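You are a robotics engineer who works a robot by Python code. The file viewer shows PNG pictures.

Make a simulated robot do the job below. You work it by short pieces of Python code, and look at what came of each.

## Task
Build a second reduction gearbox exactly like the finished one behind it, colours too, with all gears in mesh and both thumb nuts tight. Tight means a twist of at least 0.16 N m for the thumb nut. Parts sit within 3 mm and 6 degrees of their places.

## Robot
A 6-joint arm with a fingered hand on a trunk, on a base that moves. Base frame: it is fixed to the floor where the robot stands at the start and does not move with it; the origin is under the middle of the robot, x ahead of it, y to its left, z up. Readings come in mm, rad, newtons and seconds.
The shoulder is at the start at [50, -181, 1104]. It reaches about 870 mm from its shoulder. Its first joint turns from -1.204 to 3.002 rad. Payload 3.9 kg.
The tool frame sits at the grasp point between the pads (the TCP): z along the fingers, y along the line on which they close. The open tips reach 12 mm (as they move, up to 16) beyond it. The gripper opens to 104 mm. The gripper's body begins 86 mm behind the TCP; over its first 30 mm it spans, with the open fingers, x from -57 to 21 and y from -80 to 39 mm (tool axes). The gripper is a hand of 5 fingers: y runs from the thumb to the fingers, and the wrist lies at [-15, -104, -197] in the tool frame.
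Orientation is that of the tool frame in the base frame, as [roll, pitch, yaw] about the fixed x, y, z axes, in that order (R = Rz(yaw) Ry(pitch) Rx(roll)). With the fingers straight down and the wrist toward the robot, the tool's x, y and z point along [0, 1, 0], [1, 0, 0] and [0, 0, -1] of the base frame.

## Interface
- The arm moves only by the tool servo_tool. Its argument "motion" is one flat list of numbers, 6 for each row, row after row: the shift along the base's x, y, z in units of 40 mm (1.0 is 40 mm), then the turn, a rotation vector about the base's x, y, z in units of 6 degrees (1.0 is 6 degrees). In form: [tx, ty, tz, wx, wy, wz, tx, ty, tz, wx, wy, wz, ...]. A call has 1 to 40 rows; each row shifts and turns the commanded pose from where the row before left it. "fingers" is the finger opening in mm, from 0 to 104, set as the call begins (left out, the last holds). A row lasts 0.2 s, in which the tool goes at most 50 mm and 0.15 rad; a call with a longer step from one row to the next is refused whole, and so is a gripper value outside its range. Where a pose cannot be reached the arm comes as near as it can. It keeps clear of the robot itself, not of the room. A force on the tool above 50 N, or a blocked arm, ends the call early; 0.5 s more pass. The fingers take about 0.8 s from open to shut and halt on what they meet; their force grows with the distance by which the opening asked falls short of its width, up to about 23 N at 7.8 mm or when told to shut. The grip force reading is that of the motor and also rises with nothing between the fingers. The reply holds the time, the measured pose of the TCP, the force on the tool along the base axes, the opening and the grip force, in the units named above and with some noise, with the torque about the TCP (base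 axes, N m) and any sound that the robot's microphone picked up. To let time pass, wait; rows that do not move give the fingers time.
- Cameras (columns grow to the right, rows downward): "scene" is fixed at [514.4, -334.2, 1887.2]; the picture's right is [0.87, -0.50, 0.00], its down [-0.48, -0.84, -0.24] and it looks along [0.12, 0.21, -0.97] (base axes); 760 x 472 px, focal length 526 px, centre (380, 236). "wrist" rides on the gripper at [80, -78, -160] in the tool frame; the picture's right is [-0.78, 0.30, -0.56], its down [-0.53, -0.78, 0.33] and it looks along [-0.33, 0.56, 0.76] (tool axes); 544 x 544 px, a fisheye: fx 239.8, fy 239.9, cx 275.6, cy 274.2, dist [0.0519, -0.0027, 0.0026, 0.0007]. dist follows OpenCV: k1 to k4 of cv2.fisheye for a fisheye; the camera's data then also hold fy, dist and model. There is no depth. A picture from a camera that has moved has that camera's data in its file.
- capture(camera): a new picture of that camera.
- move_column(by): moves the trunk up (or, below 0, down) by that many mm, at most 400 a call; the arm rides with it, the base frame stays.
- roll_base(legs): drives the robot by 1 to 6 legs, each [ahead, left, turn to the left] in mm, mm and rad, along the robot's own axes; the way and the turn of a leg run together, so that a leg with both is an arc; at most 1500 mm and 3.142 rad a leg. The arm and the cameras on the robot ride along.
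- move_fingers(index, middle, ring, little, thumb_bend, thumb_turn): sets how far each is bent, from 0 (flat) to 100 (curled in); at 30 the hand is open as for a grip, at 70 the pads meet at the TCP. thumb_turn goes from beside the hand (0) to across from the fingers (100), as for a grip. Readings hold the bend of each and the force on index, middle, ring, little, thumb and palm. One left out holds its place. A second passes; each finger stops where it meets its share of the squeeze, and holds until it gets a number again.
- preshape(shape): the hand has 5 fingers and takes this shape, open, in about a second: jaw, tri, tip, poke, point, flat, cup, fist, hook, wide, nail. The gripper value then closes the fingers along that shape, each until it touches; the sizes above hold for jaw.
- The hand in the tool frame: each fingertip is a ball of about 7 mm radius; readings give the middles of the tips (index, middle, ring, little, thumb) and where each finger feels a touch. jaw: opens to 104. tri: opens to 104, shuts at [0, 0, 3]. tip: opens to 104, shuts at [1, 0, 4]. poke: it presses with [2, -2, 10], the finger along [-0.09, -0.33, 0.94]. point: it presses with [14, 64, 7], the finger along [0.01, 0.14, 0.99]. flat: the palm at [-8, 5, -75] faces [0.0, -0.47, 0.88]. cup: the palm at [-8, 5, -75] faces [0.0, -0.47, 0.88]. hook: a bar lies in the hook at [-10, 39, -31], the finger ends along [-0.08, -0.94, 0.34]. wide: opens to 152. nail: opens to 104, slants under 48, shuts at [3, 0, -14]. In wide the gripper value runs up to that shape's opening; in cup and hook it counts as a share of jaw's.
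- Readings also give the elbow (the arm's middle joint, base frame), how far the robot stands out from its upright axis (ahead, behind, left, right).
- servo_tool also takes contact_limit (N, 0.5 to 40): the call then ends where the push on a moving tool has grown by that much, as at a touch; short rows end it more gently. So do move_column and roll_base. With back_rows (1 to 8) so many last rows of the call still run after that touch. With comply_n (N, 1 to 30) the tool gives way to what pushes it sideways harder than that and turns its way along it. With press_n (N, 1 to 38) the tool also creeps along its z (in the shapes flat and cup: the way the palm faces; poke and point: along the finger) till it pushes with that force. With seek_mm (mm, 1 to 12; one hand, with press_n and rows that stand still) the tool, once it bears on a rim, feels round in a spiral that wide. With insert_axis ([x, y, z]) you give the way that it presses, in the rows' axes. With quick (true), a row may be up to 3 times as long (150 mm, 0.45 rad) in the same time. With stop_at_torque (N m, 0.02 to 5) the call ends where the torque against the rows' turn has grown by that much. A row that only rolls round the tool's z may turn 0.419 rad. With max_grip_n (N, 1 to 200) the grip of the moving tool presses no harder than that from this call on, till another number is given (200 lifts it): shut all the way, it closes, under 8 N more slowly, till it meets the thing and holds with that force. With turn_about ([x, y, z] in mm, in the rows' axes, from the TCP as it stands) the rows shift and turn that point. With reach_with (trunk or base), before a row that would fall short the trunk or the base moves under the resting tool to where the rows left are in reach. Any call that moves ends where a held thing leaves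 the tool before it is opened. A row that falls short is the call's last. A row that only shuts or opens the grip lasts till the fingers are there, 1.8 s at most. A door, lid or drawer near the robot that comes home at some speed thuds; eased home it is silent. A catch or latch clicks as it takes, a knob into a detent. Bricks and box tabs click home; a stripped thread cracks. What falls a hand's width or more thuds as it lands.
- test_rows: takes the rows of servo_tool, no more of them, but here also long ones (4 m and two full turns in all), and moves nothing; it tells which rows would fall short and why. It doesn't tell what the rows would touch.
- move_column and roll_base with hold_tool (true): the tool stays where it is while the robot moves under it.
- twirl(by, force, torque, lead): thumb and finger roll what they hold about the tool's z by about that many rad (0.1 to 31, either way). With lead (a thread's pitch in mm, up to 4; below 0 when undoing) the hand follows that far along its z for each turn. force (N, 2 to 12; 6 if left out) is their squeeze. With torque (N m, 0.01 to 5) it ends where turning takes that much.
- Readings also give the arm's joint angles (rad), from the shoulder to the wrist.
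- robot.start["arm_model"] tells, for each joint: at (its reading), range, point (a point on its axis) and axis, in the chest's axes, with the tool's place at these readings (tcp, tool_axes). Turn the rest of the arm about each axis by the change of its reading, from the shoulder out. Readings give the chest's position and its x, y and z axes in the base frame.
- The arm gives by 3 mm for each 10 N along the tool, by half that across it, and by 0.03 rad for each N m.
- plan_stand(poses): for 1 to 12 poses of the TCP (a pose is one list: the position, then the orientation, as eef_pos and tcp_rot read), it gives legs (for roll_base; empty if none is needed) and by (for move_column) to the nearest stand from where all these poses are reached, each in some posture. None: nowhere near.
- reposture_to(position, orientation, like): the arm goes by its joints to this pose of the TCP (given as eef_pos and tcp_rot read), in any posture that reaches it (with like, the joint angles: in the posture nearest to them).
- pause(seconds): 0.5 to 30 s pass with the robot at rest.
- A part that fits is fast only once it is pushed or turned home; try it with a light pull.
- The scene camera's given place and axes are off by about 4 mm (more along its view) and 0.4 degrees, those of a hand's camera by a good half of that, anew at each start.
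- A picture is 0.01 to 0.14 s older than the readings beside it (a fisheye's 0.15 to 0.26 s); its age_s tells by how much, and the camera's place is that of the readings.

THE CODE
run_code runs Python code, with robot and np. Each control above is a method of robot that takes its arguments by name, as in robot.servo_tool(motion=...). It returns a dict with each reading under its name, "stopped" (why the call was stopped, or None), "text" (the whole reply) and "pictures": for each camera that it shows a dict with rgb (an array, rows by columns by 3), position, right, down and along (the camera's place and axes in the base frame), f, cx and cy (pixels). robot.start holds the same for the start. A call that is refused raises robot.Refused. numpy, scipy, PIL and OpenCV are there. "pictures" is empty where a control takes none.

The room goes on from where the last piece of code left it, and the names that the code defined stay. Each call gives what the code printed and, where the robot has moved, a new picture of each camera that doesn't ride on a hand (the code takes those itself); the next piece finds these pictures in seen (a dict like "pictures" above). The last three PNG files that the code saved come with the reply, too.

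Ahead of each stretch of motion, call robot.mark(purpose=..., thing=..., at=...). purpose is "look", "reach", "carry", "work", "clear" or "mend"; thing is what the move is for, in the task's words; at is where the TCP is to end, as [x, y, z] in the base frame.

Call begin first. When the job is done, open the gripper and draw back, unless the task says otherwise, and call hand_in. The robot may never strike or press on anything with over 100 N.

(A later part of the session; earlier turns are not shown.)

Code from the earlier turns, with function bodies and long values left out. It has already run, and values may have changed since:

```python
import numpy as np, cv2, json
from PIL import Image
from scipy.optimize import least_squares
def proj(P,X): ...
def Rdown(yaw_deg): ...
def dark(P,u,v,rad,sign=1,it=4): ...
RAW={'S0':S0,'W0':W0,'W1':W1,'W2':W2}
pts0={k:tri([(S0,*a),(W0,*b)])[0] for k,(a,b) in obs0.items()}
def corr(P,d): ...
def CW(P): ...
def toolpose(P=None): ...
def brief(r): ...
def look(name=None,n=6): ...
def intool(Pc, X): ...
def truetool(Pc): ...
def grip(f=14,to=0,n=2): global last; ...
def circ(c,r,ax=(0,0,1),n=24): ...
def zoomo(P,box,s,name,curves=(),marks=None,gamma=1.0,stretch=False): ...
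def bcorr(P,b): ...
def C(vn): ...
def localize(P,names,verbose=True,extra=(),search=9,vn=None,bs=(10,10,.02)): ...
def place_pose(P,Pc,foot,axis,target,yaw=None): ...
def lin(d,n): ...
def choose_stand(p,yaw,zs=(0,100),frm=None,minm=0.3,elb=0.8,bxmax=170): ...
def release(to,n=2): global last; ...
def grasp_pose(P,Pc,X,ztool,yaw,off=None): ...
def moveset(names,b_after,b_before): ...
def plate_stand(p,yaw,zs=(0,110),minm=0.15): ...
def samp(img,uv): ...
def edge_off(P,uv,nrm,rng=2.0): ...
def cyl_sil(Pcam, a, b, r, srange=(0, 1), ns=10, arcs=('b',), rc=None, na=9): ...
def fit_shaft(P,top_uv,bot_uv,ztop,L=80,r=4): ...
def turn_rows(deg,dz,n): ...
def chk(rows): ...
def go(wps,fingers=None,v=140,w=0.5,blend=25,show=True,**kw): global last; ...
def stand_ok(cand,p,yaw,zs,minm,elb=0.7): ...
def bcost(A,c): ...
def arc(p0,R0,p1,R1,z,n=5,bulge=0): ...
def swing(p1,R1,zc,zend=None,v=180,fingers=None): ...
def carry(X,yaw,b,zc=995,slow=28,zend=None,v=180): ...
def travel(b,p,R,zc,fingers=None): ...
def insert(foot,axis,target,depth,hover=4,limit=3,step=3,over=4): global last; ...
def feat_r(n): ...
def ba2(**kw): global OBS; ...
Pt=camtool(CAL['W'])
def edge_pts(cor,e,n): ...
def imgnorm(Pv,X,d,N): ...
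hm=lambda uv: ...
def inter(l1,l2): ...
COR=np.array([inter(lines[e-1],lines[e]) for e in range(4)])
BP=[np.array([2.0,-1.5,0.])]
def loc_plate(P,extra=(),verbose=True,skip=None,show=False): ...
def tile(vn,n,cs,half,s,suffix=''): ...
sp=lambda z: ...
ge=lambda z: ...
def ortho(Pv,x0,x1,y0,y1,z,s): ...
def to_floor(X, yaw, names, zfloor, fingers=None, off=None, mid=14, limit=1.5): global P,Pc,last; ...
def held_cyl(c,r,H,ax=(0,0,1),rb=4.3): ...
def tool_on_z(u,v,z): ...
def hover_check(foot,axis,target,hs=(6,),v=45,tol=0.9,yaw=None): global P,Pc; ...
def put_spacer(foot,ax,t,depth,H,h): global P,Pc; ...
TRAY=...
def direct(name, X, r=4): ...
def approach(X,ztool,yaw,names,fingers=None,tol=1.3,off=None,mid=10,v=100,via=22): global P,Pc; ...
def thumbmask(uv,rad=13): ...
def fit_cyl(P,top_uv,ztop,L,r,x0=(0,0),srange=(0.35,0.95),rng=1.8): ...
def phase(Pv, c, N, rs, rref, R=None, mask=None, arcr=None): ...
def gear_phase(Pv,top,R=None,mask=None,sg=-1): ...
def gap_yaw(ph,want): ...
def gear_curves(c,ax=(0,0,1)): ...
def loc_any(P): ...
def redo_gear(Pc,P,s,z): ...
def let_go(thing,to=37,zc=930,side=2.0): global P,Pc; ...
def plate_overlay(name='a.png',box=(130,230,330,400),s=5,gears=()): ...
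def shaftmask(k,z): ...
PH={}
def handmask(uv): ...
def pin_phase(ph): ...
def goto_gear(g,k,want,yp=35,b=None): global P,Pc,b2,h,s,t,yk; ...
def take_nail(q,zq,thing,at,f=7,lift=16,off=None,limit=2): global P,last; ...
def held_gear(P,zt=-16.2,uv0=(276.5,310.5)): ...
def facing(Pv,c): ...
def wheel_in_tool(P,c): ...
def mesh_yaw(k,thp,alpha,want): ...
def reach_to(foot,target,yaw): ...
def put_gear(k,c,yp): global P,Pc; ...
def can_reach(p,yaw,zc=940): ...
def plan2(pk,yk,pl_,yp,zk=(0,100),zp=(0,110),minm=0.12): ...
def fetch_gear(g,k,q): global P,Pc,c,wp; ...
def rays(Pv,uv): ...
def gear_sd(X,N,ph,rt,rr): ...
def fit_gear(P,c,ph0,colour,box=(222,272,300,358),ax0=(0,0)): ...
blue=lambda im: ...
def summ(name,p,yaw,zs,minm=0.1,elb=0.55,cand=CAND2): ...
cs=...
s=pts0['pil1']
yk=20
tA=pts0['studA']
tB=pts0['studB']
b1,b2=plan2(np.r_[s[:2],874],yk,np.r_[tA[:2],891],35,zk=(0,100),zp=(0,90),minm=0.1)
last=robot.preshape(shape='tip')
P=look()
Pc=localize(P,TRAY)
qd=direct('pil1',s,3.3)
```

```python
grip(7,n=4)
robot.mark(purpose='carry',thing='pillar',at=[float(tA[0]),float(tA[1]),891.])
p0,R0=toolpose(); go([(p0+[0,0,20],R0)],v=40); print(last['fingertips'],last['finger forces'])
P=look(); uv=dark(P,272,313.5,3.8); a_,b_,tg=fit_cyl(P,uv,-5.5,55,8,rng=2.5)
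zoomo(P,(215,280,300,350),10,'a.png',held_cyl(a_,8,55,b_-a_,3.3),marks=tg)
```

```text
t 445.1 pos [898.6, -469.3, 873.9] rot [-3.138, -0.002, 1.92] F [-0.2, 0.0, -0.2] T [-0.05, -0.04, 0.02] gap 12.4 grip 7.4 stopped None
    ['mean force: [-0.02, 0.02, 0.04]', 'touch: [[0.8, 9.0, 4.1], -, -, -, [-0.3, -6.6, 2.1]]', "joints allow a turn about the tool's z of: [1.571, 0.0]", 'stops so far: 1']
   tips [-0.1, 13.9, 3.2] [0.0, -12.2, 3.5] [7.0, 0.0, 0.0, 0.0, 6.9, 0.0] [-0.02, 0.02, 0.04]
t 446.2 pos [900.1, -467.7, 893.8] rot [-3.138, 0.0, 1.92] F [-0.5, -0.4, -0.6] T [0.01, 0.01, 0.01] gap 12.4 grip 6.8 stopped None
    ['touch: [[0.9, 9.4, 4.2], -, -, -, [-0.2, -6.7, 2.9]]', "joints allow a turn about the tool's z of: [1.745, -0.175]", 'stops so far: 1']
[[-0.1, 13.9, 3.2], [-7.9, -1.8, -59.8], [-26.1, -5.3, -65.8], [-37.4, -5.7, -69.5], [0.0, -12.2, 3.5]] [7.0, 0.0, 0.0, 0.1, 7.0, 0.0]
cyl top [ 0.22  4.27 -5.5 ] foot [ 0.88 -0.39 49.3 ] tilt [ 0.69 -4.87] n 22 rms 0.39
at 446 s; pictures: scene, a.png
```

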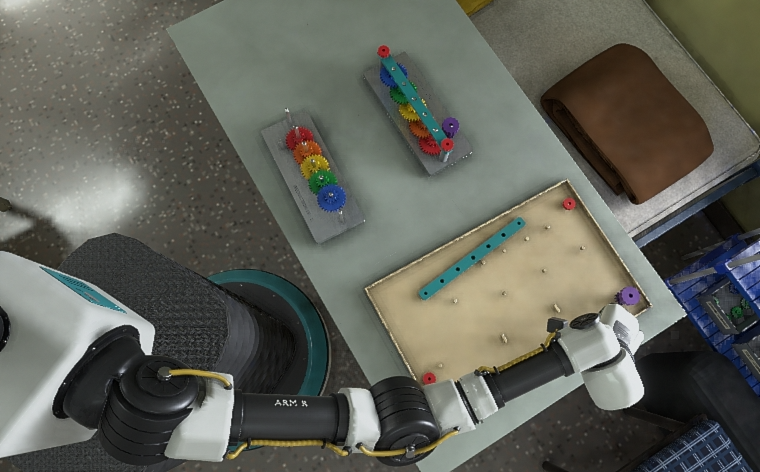

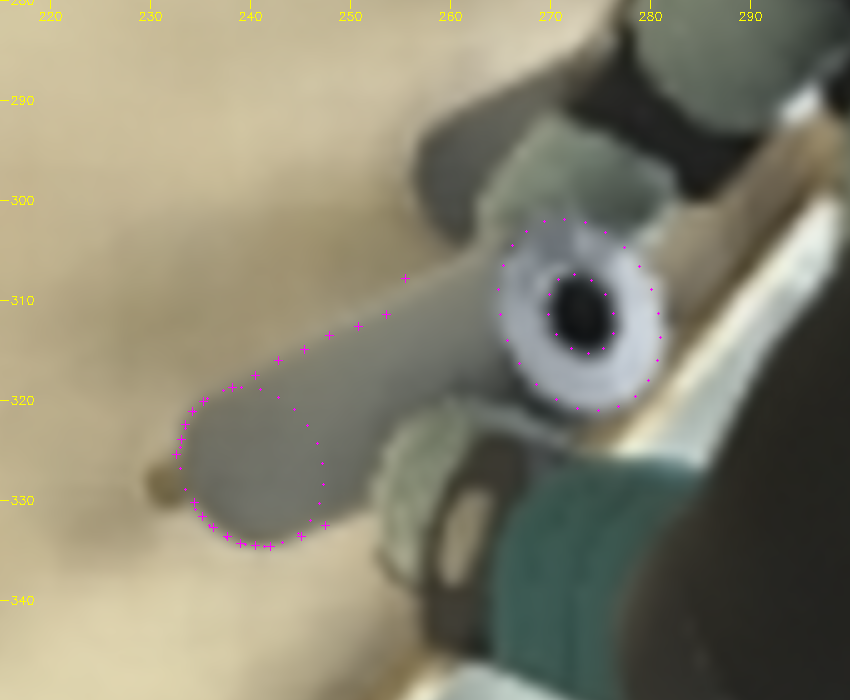

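```python
TRAY.remove('pil1')
carry(tA,35,b2,zc=985,slow=0,v=160)
print(last['fingertips'],last['finger forces'],last['joint angles'])
BP[0]=np.array([2.3,-1.8,0.])
P=look(); Pc=loc_plate(P); uv=dark(P,*uv,3.8); a_,b_,tg=fit_cyl(P,uv,-5.5,55,8,x0=(0.01,-0.085),rng=2.0)
zoomo(P,(160,260,310,400),7,'a.png',held_cyl(a_,8,55,b_-a_,3.3)+[proj(Pc,circ(pts0[n],3,n=10)) for n in ('studA','post','t1','t2')]+[proj(Pc,circ(np.r_[tA[:2],840.5],3,n=10))],marks=tg)
```

```text
t 451.9 pos [765.1, 41.9, 987.2] rot [-3.135, 0.002, 2.182] F [1.0, -0.4, -0.2] T [-0.01, -0.02, 0.01] gap 10.1 grip 7.0 stopped None
    ['touch: [[0.7, 8.6, 3.9], -, -, -, [0.0, -8.4, 4.3]]', "joints allow a turn about the tool's z of: [0.698, -1.396]", 'stops so far: 1']
t 454.4 pos [610.7, 194.9, 988.4] rot [3.14, -0.002, 2.175] F [0.2, -0.4, 0.8] T [0.05, 0.0, -0.03] gap 10.1 grip 7.4 stopped None
    ['touch: [[1.5, 8.9, 3.8], -, -, -, [0.4, -7.9, 4.1]]', 'stops so far: 1']
   base [-0.5, 70.1, 0.48] want (0.0, 70.0, 0.48999999999999994)
[[1.3, 12.7, 4.4], [-7.9, -1.8, -59.8], [-24.3, -4.2, -65.0], [-37.4, -5.7, -69.5], [1.1, -13.1, 2.3]] [6.3, 0.0, 0.1, 0.1, 6.3, 0.0] [0.738, -0.131, 0.0, 1.644, -0.058, -1.698, -0.098]
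plate inliers [22, 43, 14, 29] rms 0.13 b [ 2.1 -0.2 -1.5] d [ 0.1 -0.1 -0.2 -0.1  0.7 -0.3]
cyl top [ 0.96  2.52 -5.5 ] foot [ 2.54  0.17 49.43] tilt [ 1.65 -2.45] n 24 rms 0.61
at 454 s; pictures: scene, a.png
```

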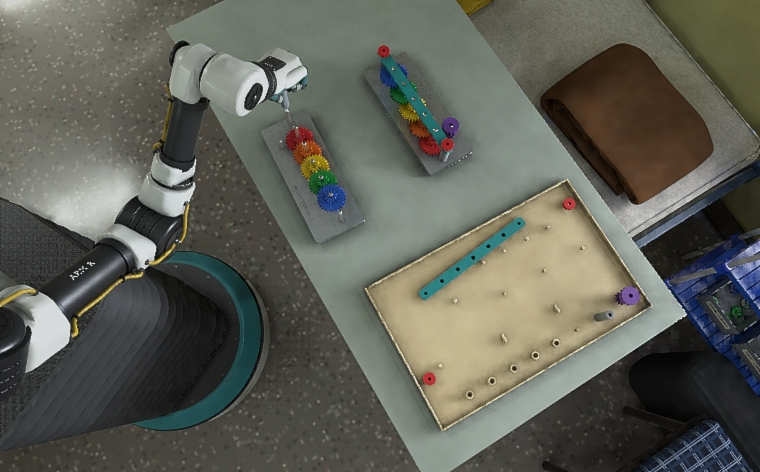

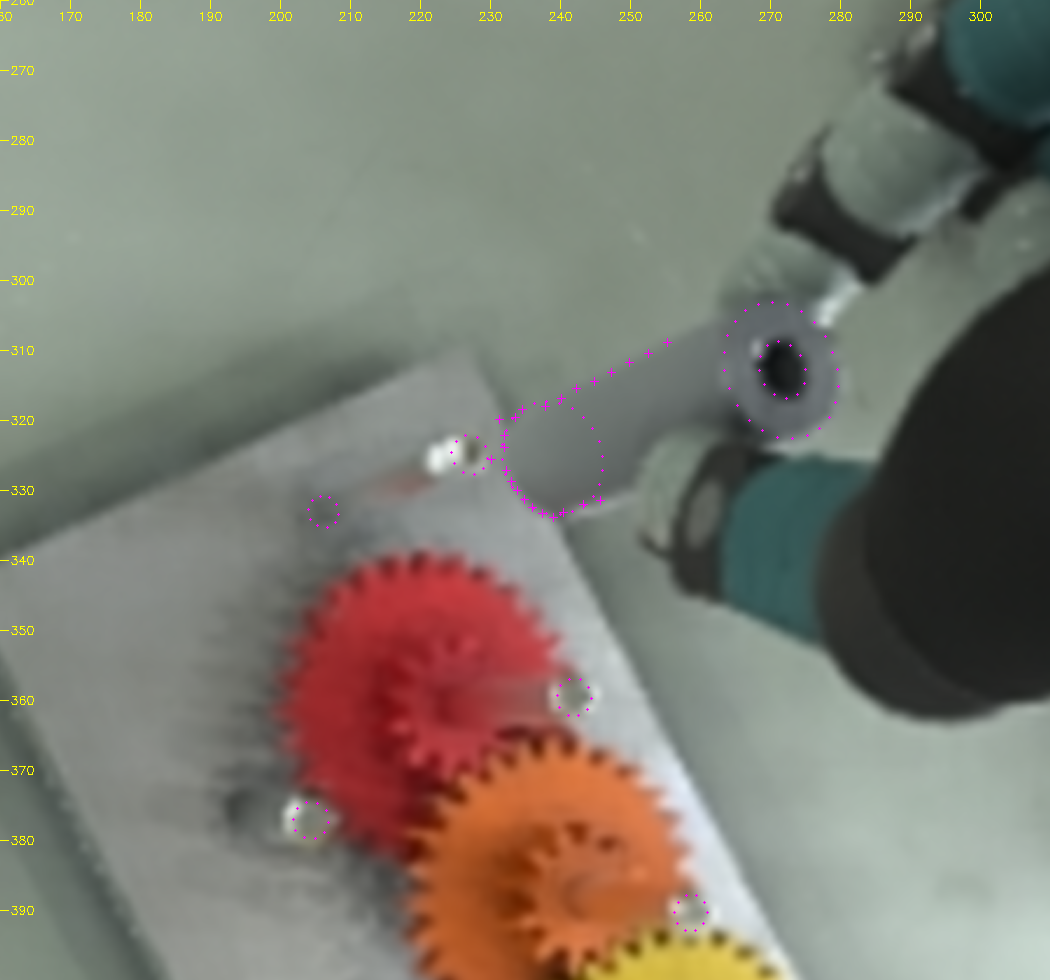

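```python
foot=b_.copy(); ax=(b_-a_)/55
pc,Rw=place_pose(P,Pc,foot,ax,tA+[0,0,5]); go([(pc,Rw)],v=45,w=0.25)
P=look(n=12); Pc=loc_plate(P); uv=dark(P,*uv,3.8); a_,b_,tg=fit_cyl(P,uv,-5.5,55,8,x0=(0.028,-0.043),rng=1.5)
pt,Rt=truetool(Pc); print('foot-target',pt+Rt@b_-tA,'axis',Rt@(b_-a_)/55)
zoomo(P,(205,290,290,350),12,'a.png',held_cyl(a_,8,55,b_-a_,3.3)+[proj(Pc,circ(tA-[0,0,z],3,n=10)) for z in (0,20,71.5)],marks=tg,stretch=(2,95))
```

```text
t 455.6 pos [608.5, 200.6, 966.3] rot [3.098, 0.032, 2.175] F [-0.1, -0.3, -1.1] T [-0.05, -0.01, 0.03] gap 10.1 grip 7.1 stopped None
    ['touch: [[2.1, 8.8, 4.5], -, -, -, [0.1, -8.1, 3.8]]', "joints allow a turn about the tool's z of: [0.349, -1.396]", 'stops so far: 1']
plate inliers [22, 44, 17, 24] rms 0.13 b [ 2.1 -3.2 -0.6] d [ 0.   0.  -0.   0.9 -1.7  2. ]
cyl top [ 1.    2.51 -5.5 ] foot [ 2.22  0.12 49.43] tilt [ 1.28 -2.49] n 24 rms 0.48
foot-target [ 0.15 -0.12  4.21] axis [ 0.   -0.01 -1.  ]
at 456 s; pictures: scene, a.png
```

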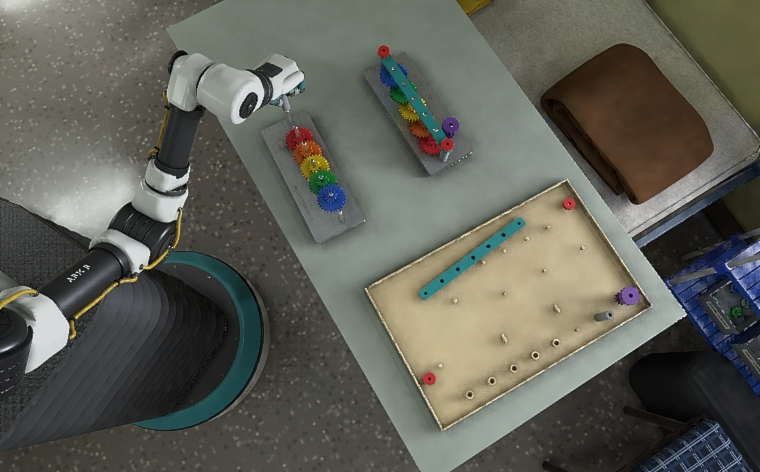

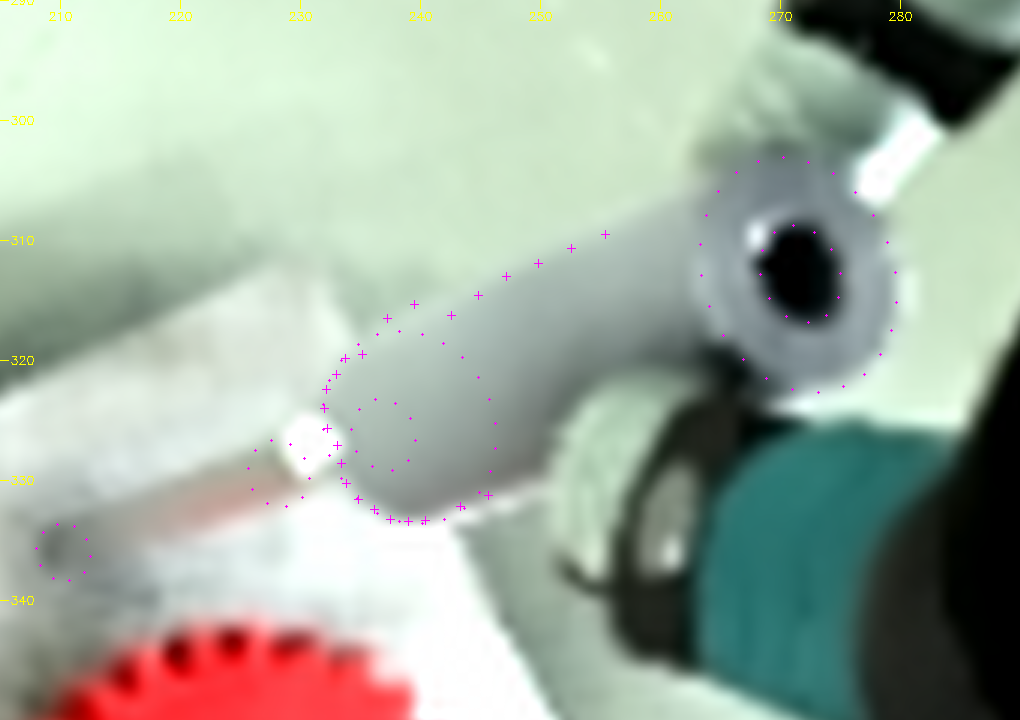

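```python
p0,R0=toolpose(); rows=lin([0,0,-10],5)+lin([0,0,-60],13)+lin([0,0,-9],5); assert chk(rows)
last=robot.servo_tool(motion=rows,contact_limit=2.5); brief(last); p1,_=toolpose(); print('down',p0-p1,'of 75.7',last['finger forces'])
P=look(); Pc=loc_plate(P)
zoomo(P,(205,280,300,360),10,'a.png',[proj(Pc,circ(tA,3,n=10)),proj(Pc,circ(np.r_[tA[:2],840.5],8)),proj(Pc,circ(np.r_[tA[:2],895.5],8))])
```

```text
t 461.1 pos [609.0, 200.1, 888.7] rot [3.097, 0.031, 2.175] F [-0.4, 0.7, 0.1] T [0.01, 0.03, -0.01] gap 9.7 grip 7.3 stopped stopped in row 23: the force on the tool changed by as much as was asked; the commanded pose now lies on the row's line, as far along as the tool got
    ['touch: [[1.4, 8.9, 4.1], -, -, -, [0.1, -6.7, 3.8]]', "joints allow a turn about the tool's z of: [0.349, -1.745]", 'stops so far: 1', "stopped in row 23: the force on the tool changed by as much as was asked; the commanded pose now lies on the row's line, as far along as the tool got"]
down [ 0.27  2.17 75.77] of 75.7 [6.9, 0.0, 0.1, 0.0, 6.9, 0.0]
plate inliers [18, 38, 9, 14] rms 0.12 b [ 3.2 -2.  -0.7] d [-0.3  0.2  0.4 -0.2 -2.7  0.5]
at 461 s; pictures: scene, a.png
```

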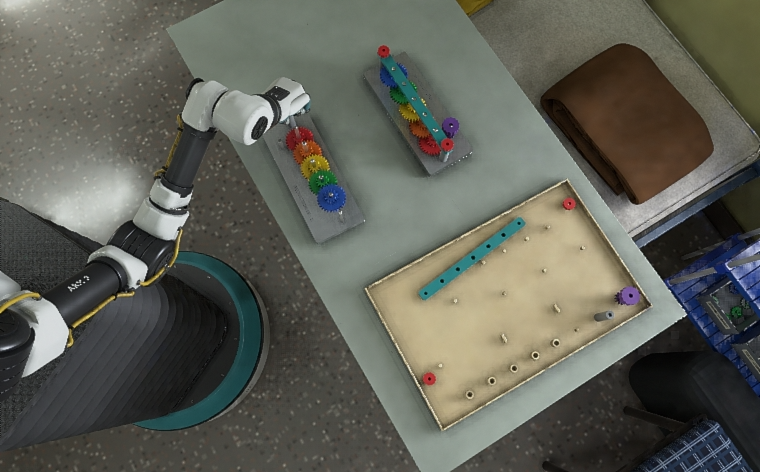

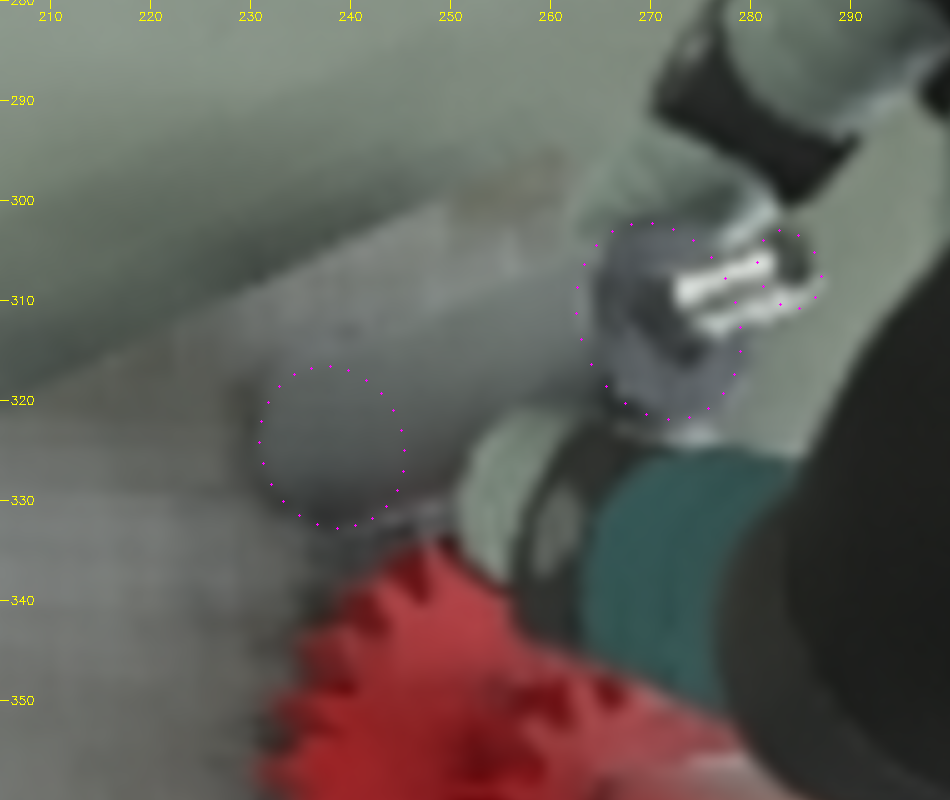

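```python
p0,R0=toolpose(); robot.mark(purpose='clear',thing='pillar',at=[float(p0[0]),float(p0[1]),945.]); release(30)
p0,R0=toolpose(); go([(p0+[0,0,25],R0),(np.r_[p0[:2],945],Rdown(35))],v=110,blend=6)
P=look(); Pc=loc_plate(P); RAW['PA']=P; PAc=Pc
PH[1]=gear_phase(Pc,pts0['h1']+[0,0,17.5],mask=shaftmask(1,858)); print(np.round(PH[1],2).tolist())
zoomo(P,(170,280,300,420),7,'b.png',[proj(Pc,circ(tA,3,n=10)),proj(Pc,circ(np.r_[tA[:2],840.5],8)),proj(Pc,circ(np.r_[tA[:2],896.5],8)),proj(Pc,circ(pts0['post'],3,n=10)),proj(Pc,circ(pts0['t1'],3,n=10))])
s=pts0['pil2']; yk=0
b1,b2=plan2(np.r_[s[:2],874],yk,np.r_[tB[:2],889],35,zk=(0,100),zp=(0,95),minm=0.1)
```

```text
t 462.6 pos [609.1, 200.0, 888.5] rot [3.097, 0.031, 2.175] F [0.1, -0.4, -0.2] T [0.0, -0.01, 0.0] gap 27.6 grip 0.1 stopped None
    ['mean force: [-0.27, -0.1, 0.02]', "joints allow a turn about the tool's z of: [0.175, -1.745]", 'stops so far: 1']
t 464.0 pos [608.3, 198.9, 944.6] rot [3.141, -0.001, 2.178] F [0.2, -0.5, -0.4] T [-0.02, -0.02, 0.02] gap 27.5 grip 0.1 stopped None
    ["joints allow a turn about the tool's z of: [0.524, -1.745]", 'stops so far: 1']
plate inliers [22, 43, 11, 18] rms 0.11 b [ 2.8 -2.3  0.3] d [-0.3  0.2  0.6  1.2 -1.8  1.7]
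[[18.81, 0.75, 0.55], [10.14, 0.32, 0.71]]
pick stand (102.0, -270.0, 0.84) place stand None cost 667
at 464 s; pictures: scene, b.png
```

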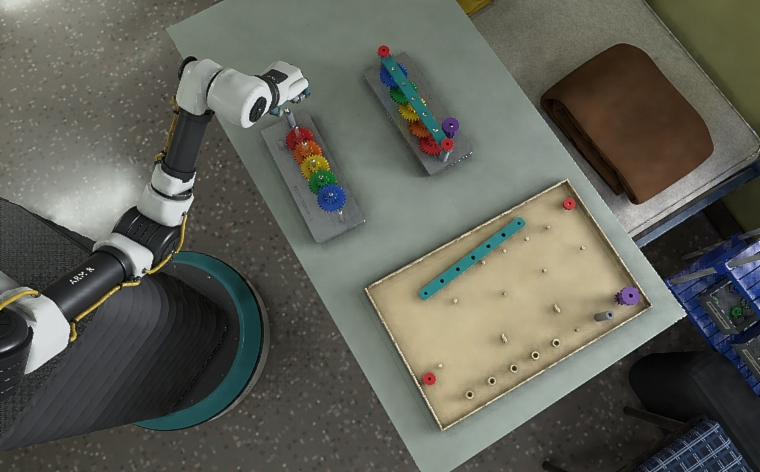

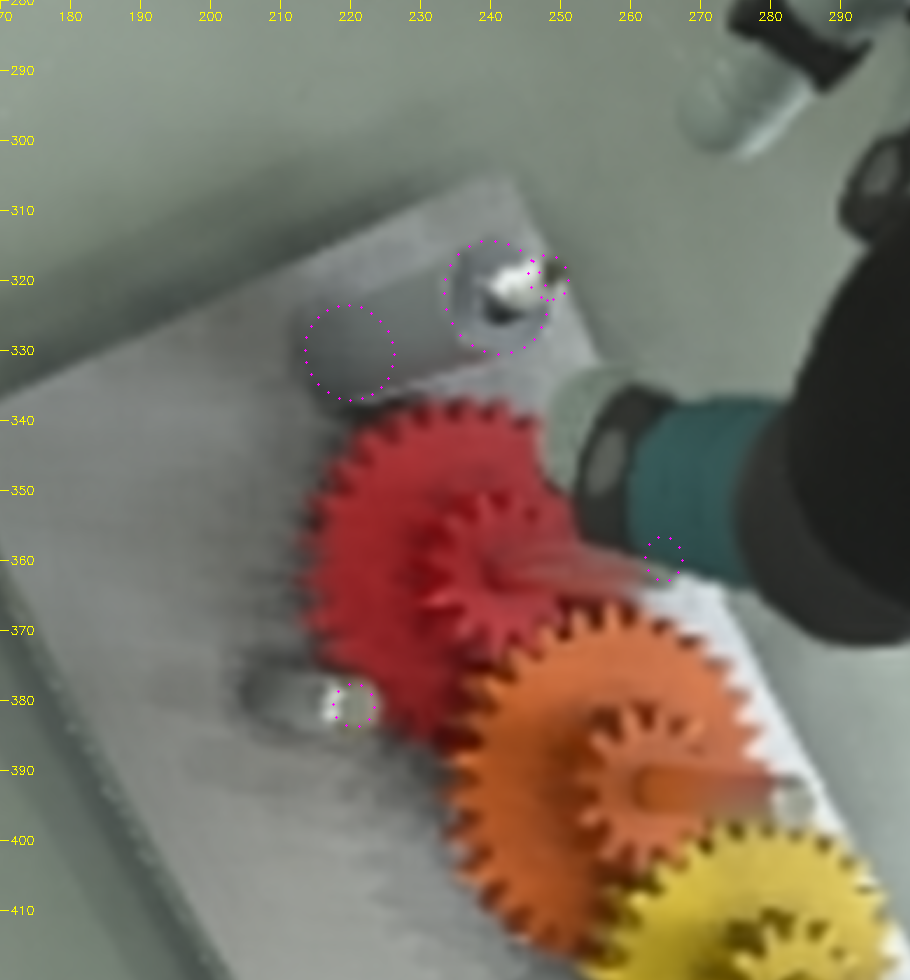

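```python
robot.mark(purpose='reach',thing='pillar',at=[float(s[0]),float(s[1]),875.])
travel(b1,np.r_[s[:2],945],Rdown(yk),945,fingers=30)
P=look(); Pc=localize(P,TRAY); print(intool(Pc,s)); RAW['K0']=P; K0c=Pc
q=approach(s,-5.5,yk,TRAY,mid=14,tol=1.2); qd=direct('pil2',s,3.3); print(qd); RAW['K1']=P; K1c=Pc
o1=zoomo(P,(205,220,330,370),6,None,[proj(Pc,circ(pts0[n],8)) for n in ('pil2',)],marks=proj(Pt,np.array(last['fingertips'])[[0,4]]))
o2=zoomo(RAW['K0'],(190,220,315,370),6,None,[proj(K0c,circ(pts0['knob'],17))])
Image.fromarray(np.hstack([o1,o2])).save('a.png')
```

```text
t 469.9 pos [725.0, -416.4, 944.7] rot [3.138, -0.001, 1.21] F [0.2, 0.2, -0.3] T [0.0, 0.03, -0.01] gap 27.5 grip 0.1 stopped None
    ["joints allow a turn about the tool's z of: [0.873, -0.524]", 'stops so far: 1']
t 473.4 pos [951.5, -476.1, 945.3] rot [3.137, -0.005, 1.564] F [-0.3, 0.2, 0.4] T [-0.01, 0.01, -0.01] gap 27.5 grip 0.0 stopped None
    ['stops so far: 1']
   base [102.7, -273.6, 0.839] want (102.0, -270.0, 0.84)
loc ['br7', 'pil2', 'nut2', 'knob'] rms 0.07 b [ 0.9 -0.4 -0.3] d [-0.3  0.2  0.4  0.1 -0.2  0.2] []
[[ 7.07 -0.52 65.88]]
loc ['pil2', 'nut2', 'knob'] rms 0.03 b [ 0.3 -0.4 -1.8] d [-0.1  0.1  0.2 -0.7 -0.3 -0. ] []
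mid, in tool [1.65 3.26 9.73]
loc ['nut2', 'knob'] rms 0.00 b [ 0.   0.1 -1.1] d [ 0.  -0.  -0.1  0.2 -0.1 -0.1] []
in tool [ 0.36  2.45 -6.69] F [-0.3, -0.1, 0.0] [0.0, 0.1, 0.0, 0.0, 0.1, 0.0]
bore px off [0.1 0.1]
[ 0.41  2.39 -6.69]
at 476 s; pictures: scene, a.png
```

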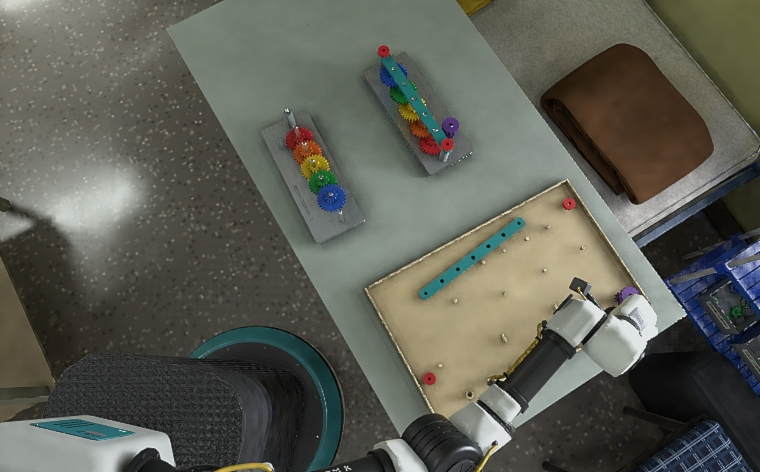

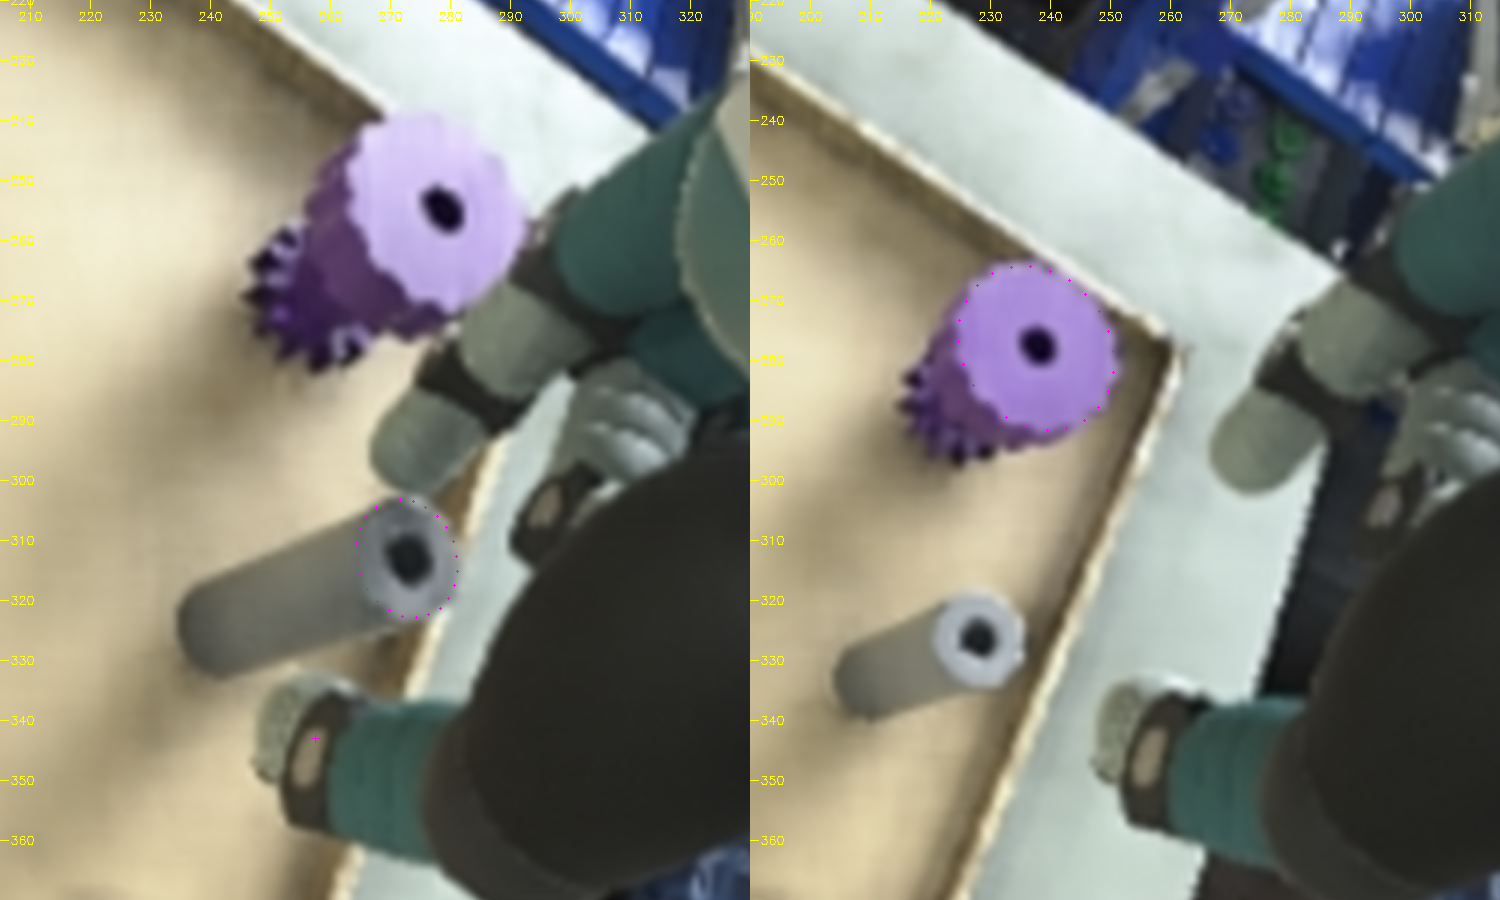

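```python
grip(7,n=4)
robot.mark(purpose='carry',thing='pillar',at=[float(tB[0]),float(tB[1]),889.])
p0,R0=toolpose(); go([(p0+[0,0,22],R0)],v=45); print(last['fingertips'],last['finger forces'])
P=look(); RAW['K2']=P; K2c=localize(P,['nut2','knob','br7','br6'],bs=(3,3,.005)); uv=dark(P,273,312,3.8); uv=dark(P,*uv,3.8); a_,b_,tg=fit_cyl(P,uv,-5.5,55,8,rng=2.5)
o1=zoomo(P,(215,280,300,350),8,'b.png',held_cyl(a_,8,55,b_-a_,3.3),marks=tg)
assert min(last['finger forces'][0],last['finger forces'][4])>2.5
TRAY.remove('pil2')
carry(tB,35,b2,zc=985,slow=0,v=160)
print(last['fingertips'],last['finger forces'],last['joint angles'])
BP[0]=np.array([1.,-2.5,0.])
P=look(); Pc=loc_plate(P); uv=dark(P,*uv,3.8); ax=(b_-a_)/55; a_,b_,tg=fit_cyl(P,uv,-5.5,55,8,x0=ax[:2],rng=2.0)
zoomo(P,(160,230,310,370),7,'a.png',held_cyl(a_,8,55,b_-a_,3.3)+[proj(Pc,circ(pts0[n],3,n=10)) for n in ('studB','t5','t4','t3')]+[proj(Pc,circ(np.r_[tB[:2],840.5],3,n=10))],marks=tg)
```

```text
t 477.4 pos [950.4, -470.2, 872.1] rot [-3.141, -0.004, 1.572] F [0.3, -1.5, 0.1] T [-0.01, -0.01, 0.02] gap 9.0 grip 6.7 stopped None
    ['mean force: [0.05, 0.02, 0.17]', 'touch: [[0.9, 7.7, 5.1], -, -, -, [1.1, -8.7, 2.7]]', "joints allow a turn about the tool's z of: [0.873, -0.349]", 'stops so far: 1']
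   tips [0.9, 12.2, 4.5] [0.1, -16.1, 3.0] [7.2, 0.1, 0.0, 0.1, 6.8, 0.0] [0.05, 0.02, 0.17]
t 478.5 pos [951.4, -469.3, 893.2] rot [-3.141, -0.004, 1.572] F [0.6, 0.1, 0.2] T [0.02, 0.01, 0.05] gap 10.1 grip 6.4 stopped None
    ['touch: [[2.2, 8.4, 4.1], -, -, -, [0.7, -9.3, 3.2]]', "joints allow a turn about the tool's z of: [0.873, -0.349]", 'stops so far: 1']
[[1.6, 12.3, 4.0], [-8.1, -1.7, -58.4], [-24.7, -4.9, -64.9], [-37.6, -5.6, -70.6], [0.1, -16.1, 3.0]] [7.5, 0.0, 0.1, 0.1, 7.3, 0.0]
loc ['nut2', 'knob', 'br7'] rms 0.06 b [-0.5 -0.1 -1. ] d [-0.7  0.4  1.3  0.8  0.1  0.1] []
cyl top [ 0.64  2.5  -5.5 ] foot [ 1.16  1.09 49.48] tilt [ 0.54 -1.47] n 23 rms 0.50
t 484.6 pos [603.2, -45.0, 987.3] rot [-3.141, 0.002, 2.173] F [0.1, 1.0, 0.1] T [0.04, -0.02, 0.0] gap 9.8 grip 2.4 stopped None
    ['touch: [[2.3, 7.0, 3.8], -, -, -, [1.2, -10.0, 3.5]]', "joints allow a turn about the tool's z of: [0.175, -1.396]", 'stops so far: 1']
[[1.6, 12.3, 4.0], [-7.8, -2.2, -53.9], [-24.9, -5.9, -60.4], [-36.8, -6.7, -66.9], [-0.6, -15.1, 2.8]] [3.9, 0.1, 0.0, 0.0, 3.9, 0.0] [0.534, -0.161, 0.0, 2.009, -0.316, -1.85, 0.075]
plate inliers [10, 27, 22, 14] rms 0.19 b [ 1.  -1.9 -1. ] d [ 0.3 -0.2 -0.7  0.4  0.   0.3]
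cyl top [ 0.4   1.28 -5.5 ] foot [ 0.54  1.47 49.5 ] tilt [0.14 0.19] n 24 rms 0.16
at 485 s; pictures: scene, b.png, a.png
```

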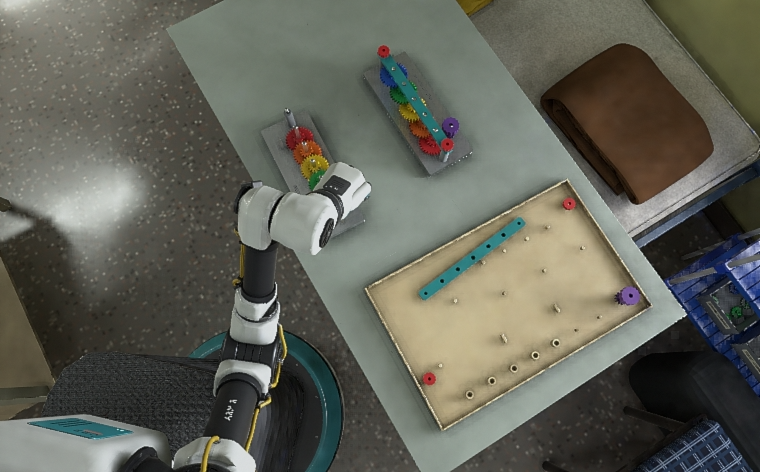

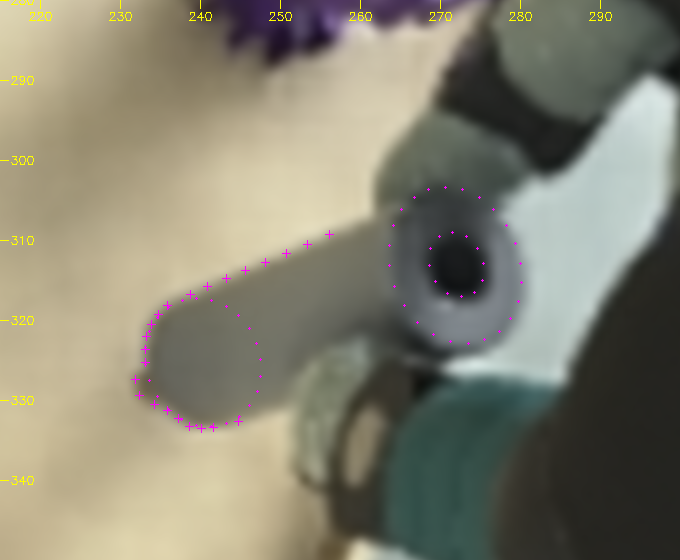

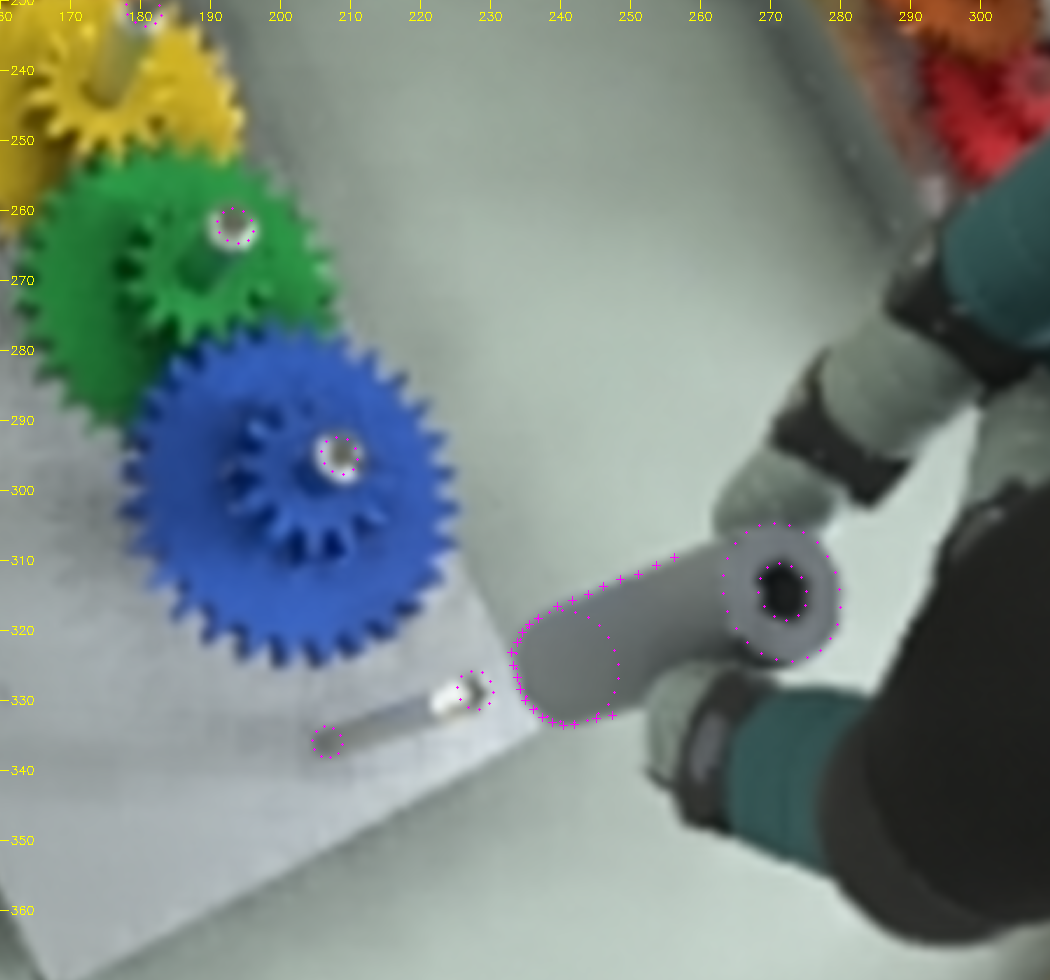

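```python
foot=b_.copy(); ax=(b_-a_)/55
pc,Rw=place_pose(P,Pc,foot,ax,tB+[0,0,5]); go([(pc,Rw)],v=45,w=0.25)
P=look(n=12); Pc=loc_plate(P); uv=dark(P,*uv,3.8); a_,b_,tg=fit_cyl(P,uv,-5.5,55,8,x0=ax[:2],rng=1.5)
pt,Rt=truetool(Pc); e=pt+Rt@b_-tB; print('foot-target',e,'axis',Rt@(b_-a_)/55)
zoomo(P,(195,260,290,350),10,'b.png',held_cyl(a_,8,55,b_-a_,3.3)+[proj(Pc,circ(tB-[0,0,z],3,n=10)) for z in (0,20,71.5)]+[proj(Pc,circ(pts0['t5'],3,n=10))],marks=tg,stretch=(2,95))
if np.hypot(*e[:2])<0.8:
    p0,R0=toolpose(); rows=lin([0,0,-10],5)+lin([0,0,-60],13)+lin([0,0,-11],6); assert chk(rows)
    last=robot.servo_tool(motion=rows,contact_limit=2.5); brief(last); p1,_=toolpose(); print('down',p0-p1,'of',71.5+e[2],last['finger forces'])
    P=look(); Pc=loc_plate(P)
    zoomo(P,(205,270,300,360),10,'a.png',[proj(Pc,circ(tB,3,n=10)),proj(Pc,circ(np.r_[tB[:2],840.5],8)),proj(Pc,circ(np.r_[tB[:2],896.5],8))])
```

```text
t 485.5 pos [602.4, -43.3, 966.5] rot [-3.14, 0.002, 2.175] F [0.4, -0.4, 0.1] T [-0.02, 0.01, -0.02] gap 10.2 grip 3.4 stopped None
    ['touch: [[1.5, 7.5, 3.9], -, -, -, [1.8, -8.4, 2.8]]', "joints allow a turn about the tool's z of: [0.0, -1.396]", 'stops so far: 1']
plate inliers [18, 26, 21, 17] rms 0.22 b [ 4.9 -2.1 -3.3] d [ 0.1 -0.1 -4.7 -0.8  1.4 -1. ]
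cyl top [ 0.66  2.29 -5.5 ] foot [ 1.05  1.09 49.49] tilt [ 0.4  -1.25] n 23 rms 0.19
foot-target [0.93 0.13 8.73] axis [-0.02 -0.01 -1.  ]
at 486 s; pictures: scene, b.png
```

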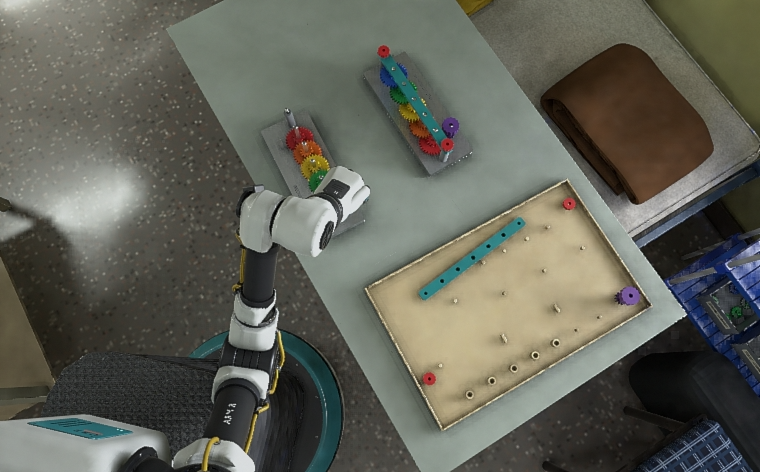

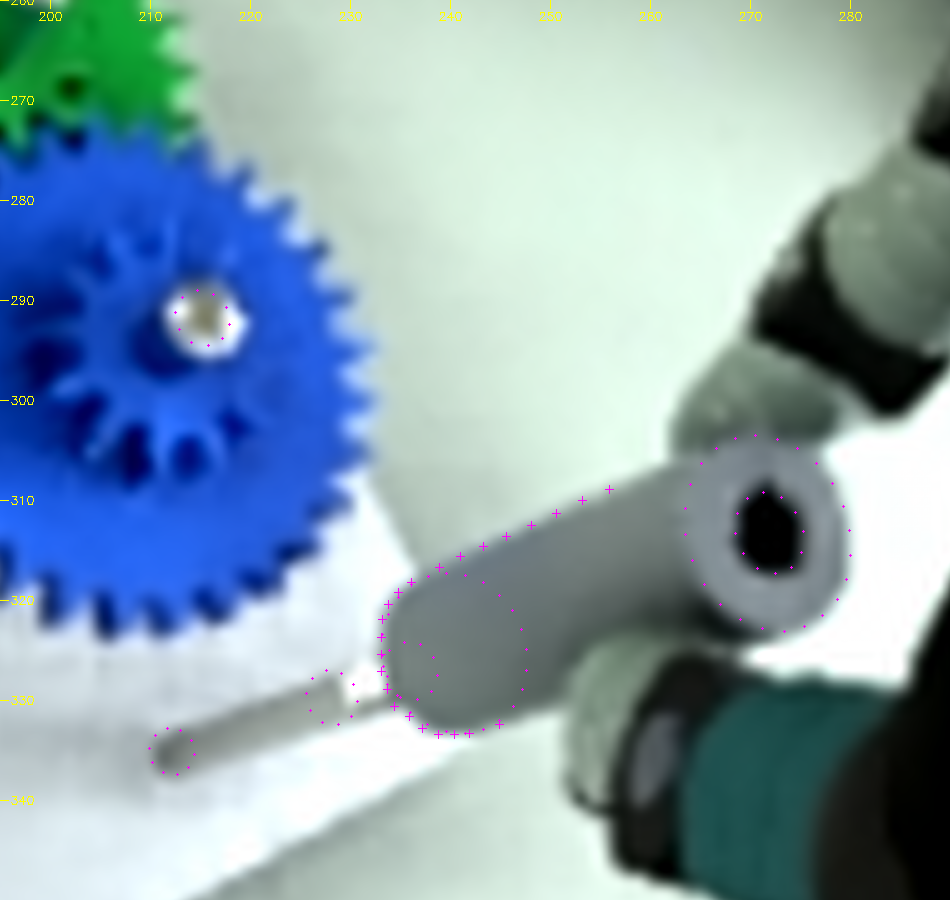

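```python
def loc_plate(P,extra=(),verbose=True,skip=None,bs=(4,4,.006),upd=True):
    P0=CW(P); b=BP[0].copy(); cam=lambda x: bcorr(corr(P0,x[3:]),x[:3]); x=np.r_[b,np.zeros(6)]
    E=[edge_pts(COR,e,[22,44,22,44][e]) for e in range(4)]
    X=np.vstack([e[0] for e in E]); Nn=np.vstack([np.tile(e[1],(len(e[0]),1)) for e in E]); D=np.vstack([np.tile(e[2],(len(e[0]),1)) for e in E]); eid=np.concatenate([[i]*len(e[0]) for i,e in enumerate(E)])
    for rng,fs in ((4,1.0),(2.2,0.5),(1.2,0.25),(1.0,0.25)):
        Pv=cam(x); uv,n=imgnorm(Pv,X,D,Nn); t,gm,ok=edge_off(P,uv,n,rng); ok&=(gm>6)&~hm(uv)
        if skip is not None: ok&=~skip(uv)
        tg=uv+t[:,None]*n
        def f(x):
            Pv=cam(x); r=(((proj(Pv,X[ok])-tg[ok])*n[ok]).sum(1))/0.3/fs*0.25; r=[np.sign(r)*np.sqrt(np.log1p(r*r))*0.8]
            for o in extra: r.append((proj(Pv,pts0[o[0]])[0]-o[1:3])*o[3]/0.2)
            return np.concatenate(r+[(x[:3]-b)/bs,x[3:]/[.6,.6,.6,.002,.002,.002]])
        x=least_squares(f,x,x_scale=[1,1,.003,1,1,1,.003,.003,.003]).x
    Pv=cam(x); rr=((proj(Pv,X)-tg)*n).sum(1); good=ok&(np.abs(rr)<0.5)
    if verbose: print('plate inliers',[int((good&(eid==i)).sum()) for i in range(4)],'rms %.2f'%np.sqrt((rr[good]**2).mean()),'b',(x[:3]*[1,1,1e3]).round(1),'d',(x[3:]*[1,1,1,1e3,1e3,1e3]).round(1))
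    if good.sum()>35 and upd: BP[0]=0.5*BP[0]+0.5*x[:3]
    Pv['edges']=tg[good]
    return Pv
BP[0]=np.array([1.,-1.9,-0.001])
for i in range(3):
    P=look(n=10); Pc=loc_plate(P,upd=False); uv=dark(P,*uv,3.8); a_,b_,tg=fit_cyl(P,uv,-5.5,55,8,x0=ax[:2],rng=1.5)
    pt,Rt=truetool(Pc); e=pt+Rt@b_-tB; print('foot-target',e,'axis',(100*Rt@(b_-a_)/55).round(1))
zoomo(P,(100,150,310,400),4,'b.png',held_cyl(a_,8,55,b_-a_,3.3)+[proj(Pc,circ(tB-[0,0,z],3,n=10)) for z in (0,20,71.5)]+[proj(Pc,circ(pts0[n],3,n=10)) for n in ('t5','t4','t3')],marks=Pc['edges'])
```

```text
plate inliers [17, 30, 20, 8] rms 0.26 b [ 1.7 -3.9 -5.8] d [ 1.1 -0.6 -1.5  3.4  1.2  2.7]
cyl top [ 0.65  2.31 -5.5 ] foot [ 0.95  1.12 49.49] tilt [ 0.31 -1.24] n 23 rms 0.22
foot-target [ 1.08 -0.46  7.1 ] axis [  -1.9   -0.4 -100. ]
plate inliers [17, 27, 21, 8] rms 0.25 b [ 1.7 -3.9 -5.2] d [ 1.2 -0.6 -1.5  3.4  1.2  2.7]
cyl top [ 0.66  2.3  -5.5 ] foot [ 1.04  1.12 49.49] tilt [ 0.39 -1.23] n 23 rms 0.18
foot-target [ 1.04 -0.39  7.11] axis [  -2.    -0.3 -100. ]
plate inliers [16, 26, 21, 12] rms 0.25 b [ 1.7 -3.9 -5. ] d [ 1.2 -0.6 -1.5  3.4  1.4  2.6]
cyl top [ 0.66  2.31 -5.5 ] foot [ 0.94  1.12 49.49] tilt [ 0.3  -1.25] n 23 rms 0.20
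foot-target [ 1.12 -0.46  7.17] axis [  -1.9   -0.5 -100. ]
at 486 s; pictures: b.png
```

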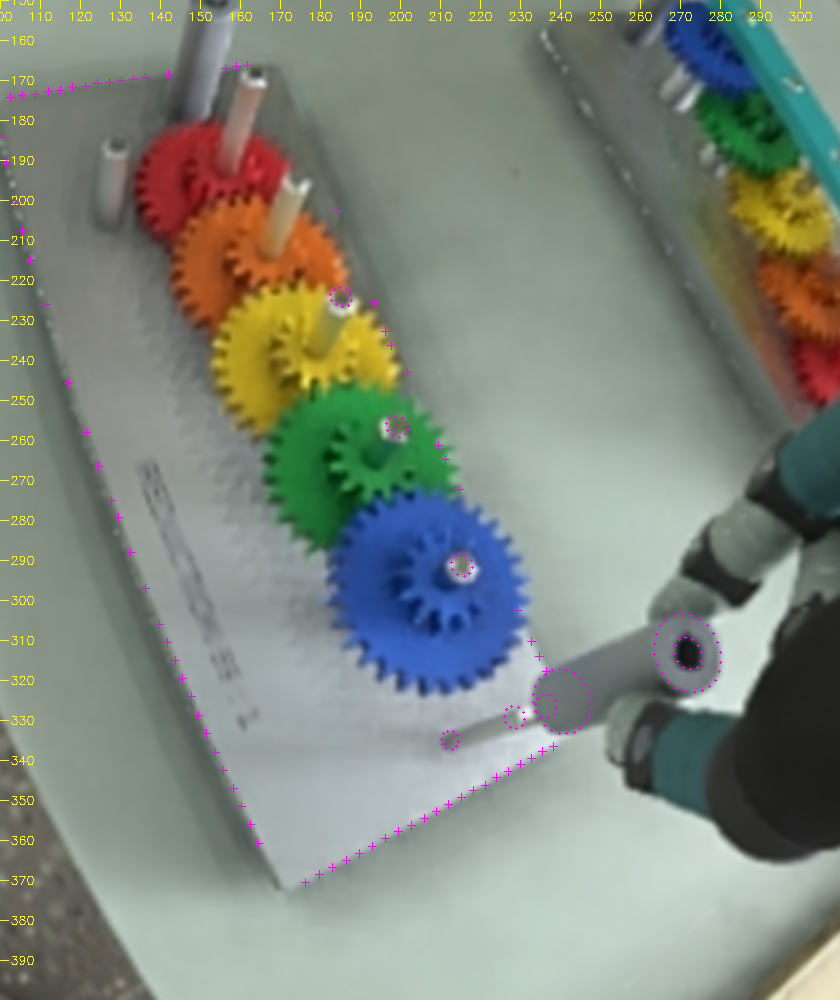

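```python
RAW['PB0']=P; PB0c=Pc
p0,R0=toolpose(); rows=lin([-0.6,0.4,-2],1)+lin([0,0,-10],5)+lin([0,0,-59],13)+lin([0,0,-11],6); assert chk(rows)
last=robot.servo_tool(motion=rows,contact_limit=2.5); brief(last); p1,_=toolpose(); print('down',p0-p1,'of ~77',last['finger forces'])
P=look(); Pc=loc_plate(P); RAW['PB1']=P; PB1c=Pc
zoomo(P,(205,240,300,360),8,'a.png',[proj(Pc,circ(tB,3,n=10)),proj(Pc,circ(np.r_[tB[:2],840.5],8)),proj(Pc,circ(np.r_[tB[:2],896.5],8)),proj(Pc,circ(pts0['t5'],3,n=10))])
```

```text
t 489.0 pos [600.3, -43.4, 921.8] rot [3.141, 0.002, 2.172] F [2.2, -1.0, 0.6] T [-0.01, 0.0, 0.03] gap 11.1 grip 4.6 stopped stopped in row 15: the force on the tool changed by as much as was asked; the commanded pose now lies on the row's line, as far along as the tool got
    ['touch: [[1.0, 7.2, 4.4], -, -, -, [0.9, -9.6, 2.9]]', "joints allow a turn about the tool's z of: [0.0, -1.571]", 'stops so far: 1', "stopped in row 15: the force on the tool changed by as much as was asked; the commanded pose now lies on the row's line, as far along as the tool got"]
down [ 0.28 -0.51 44.28] of ~77 [4.5, 0.0, 0.1, 0.1, 4.6, 0.0]
plate inliers [15, 20, 16, 8] rms 0.21 b [ 1.  -2.8 -5.5] d [-0.1  0.1  0.2 -0.3 -0.1  0.5]
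at 489 s; pictures: scene, a.png
```

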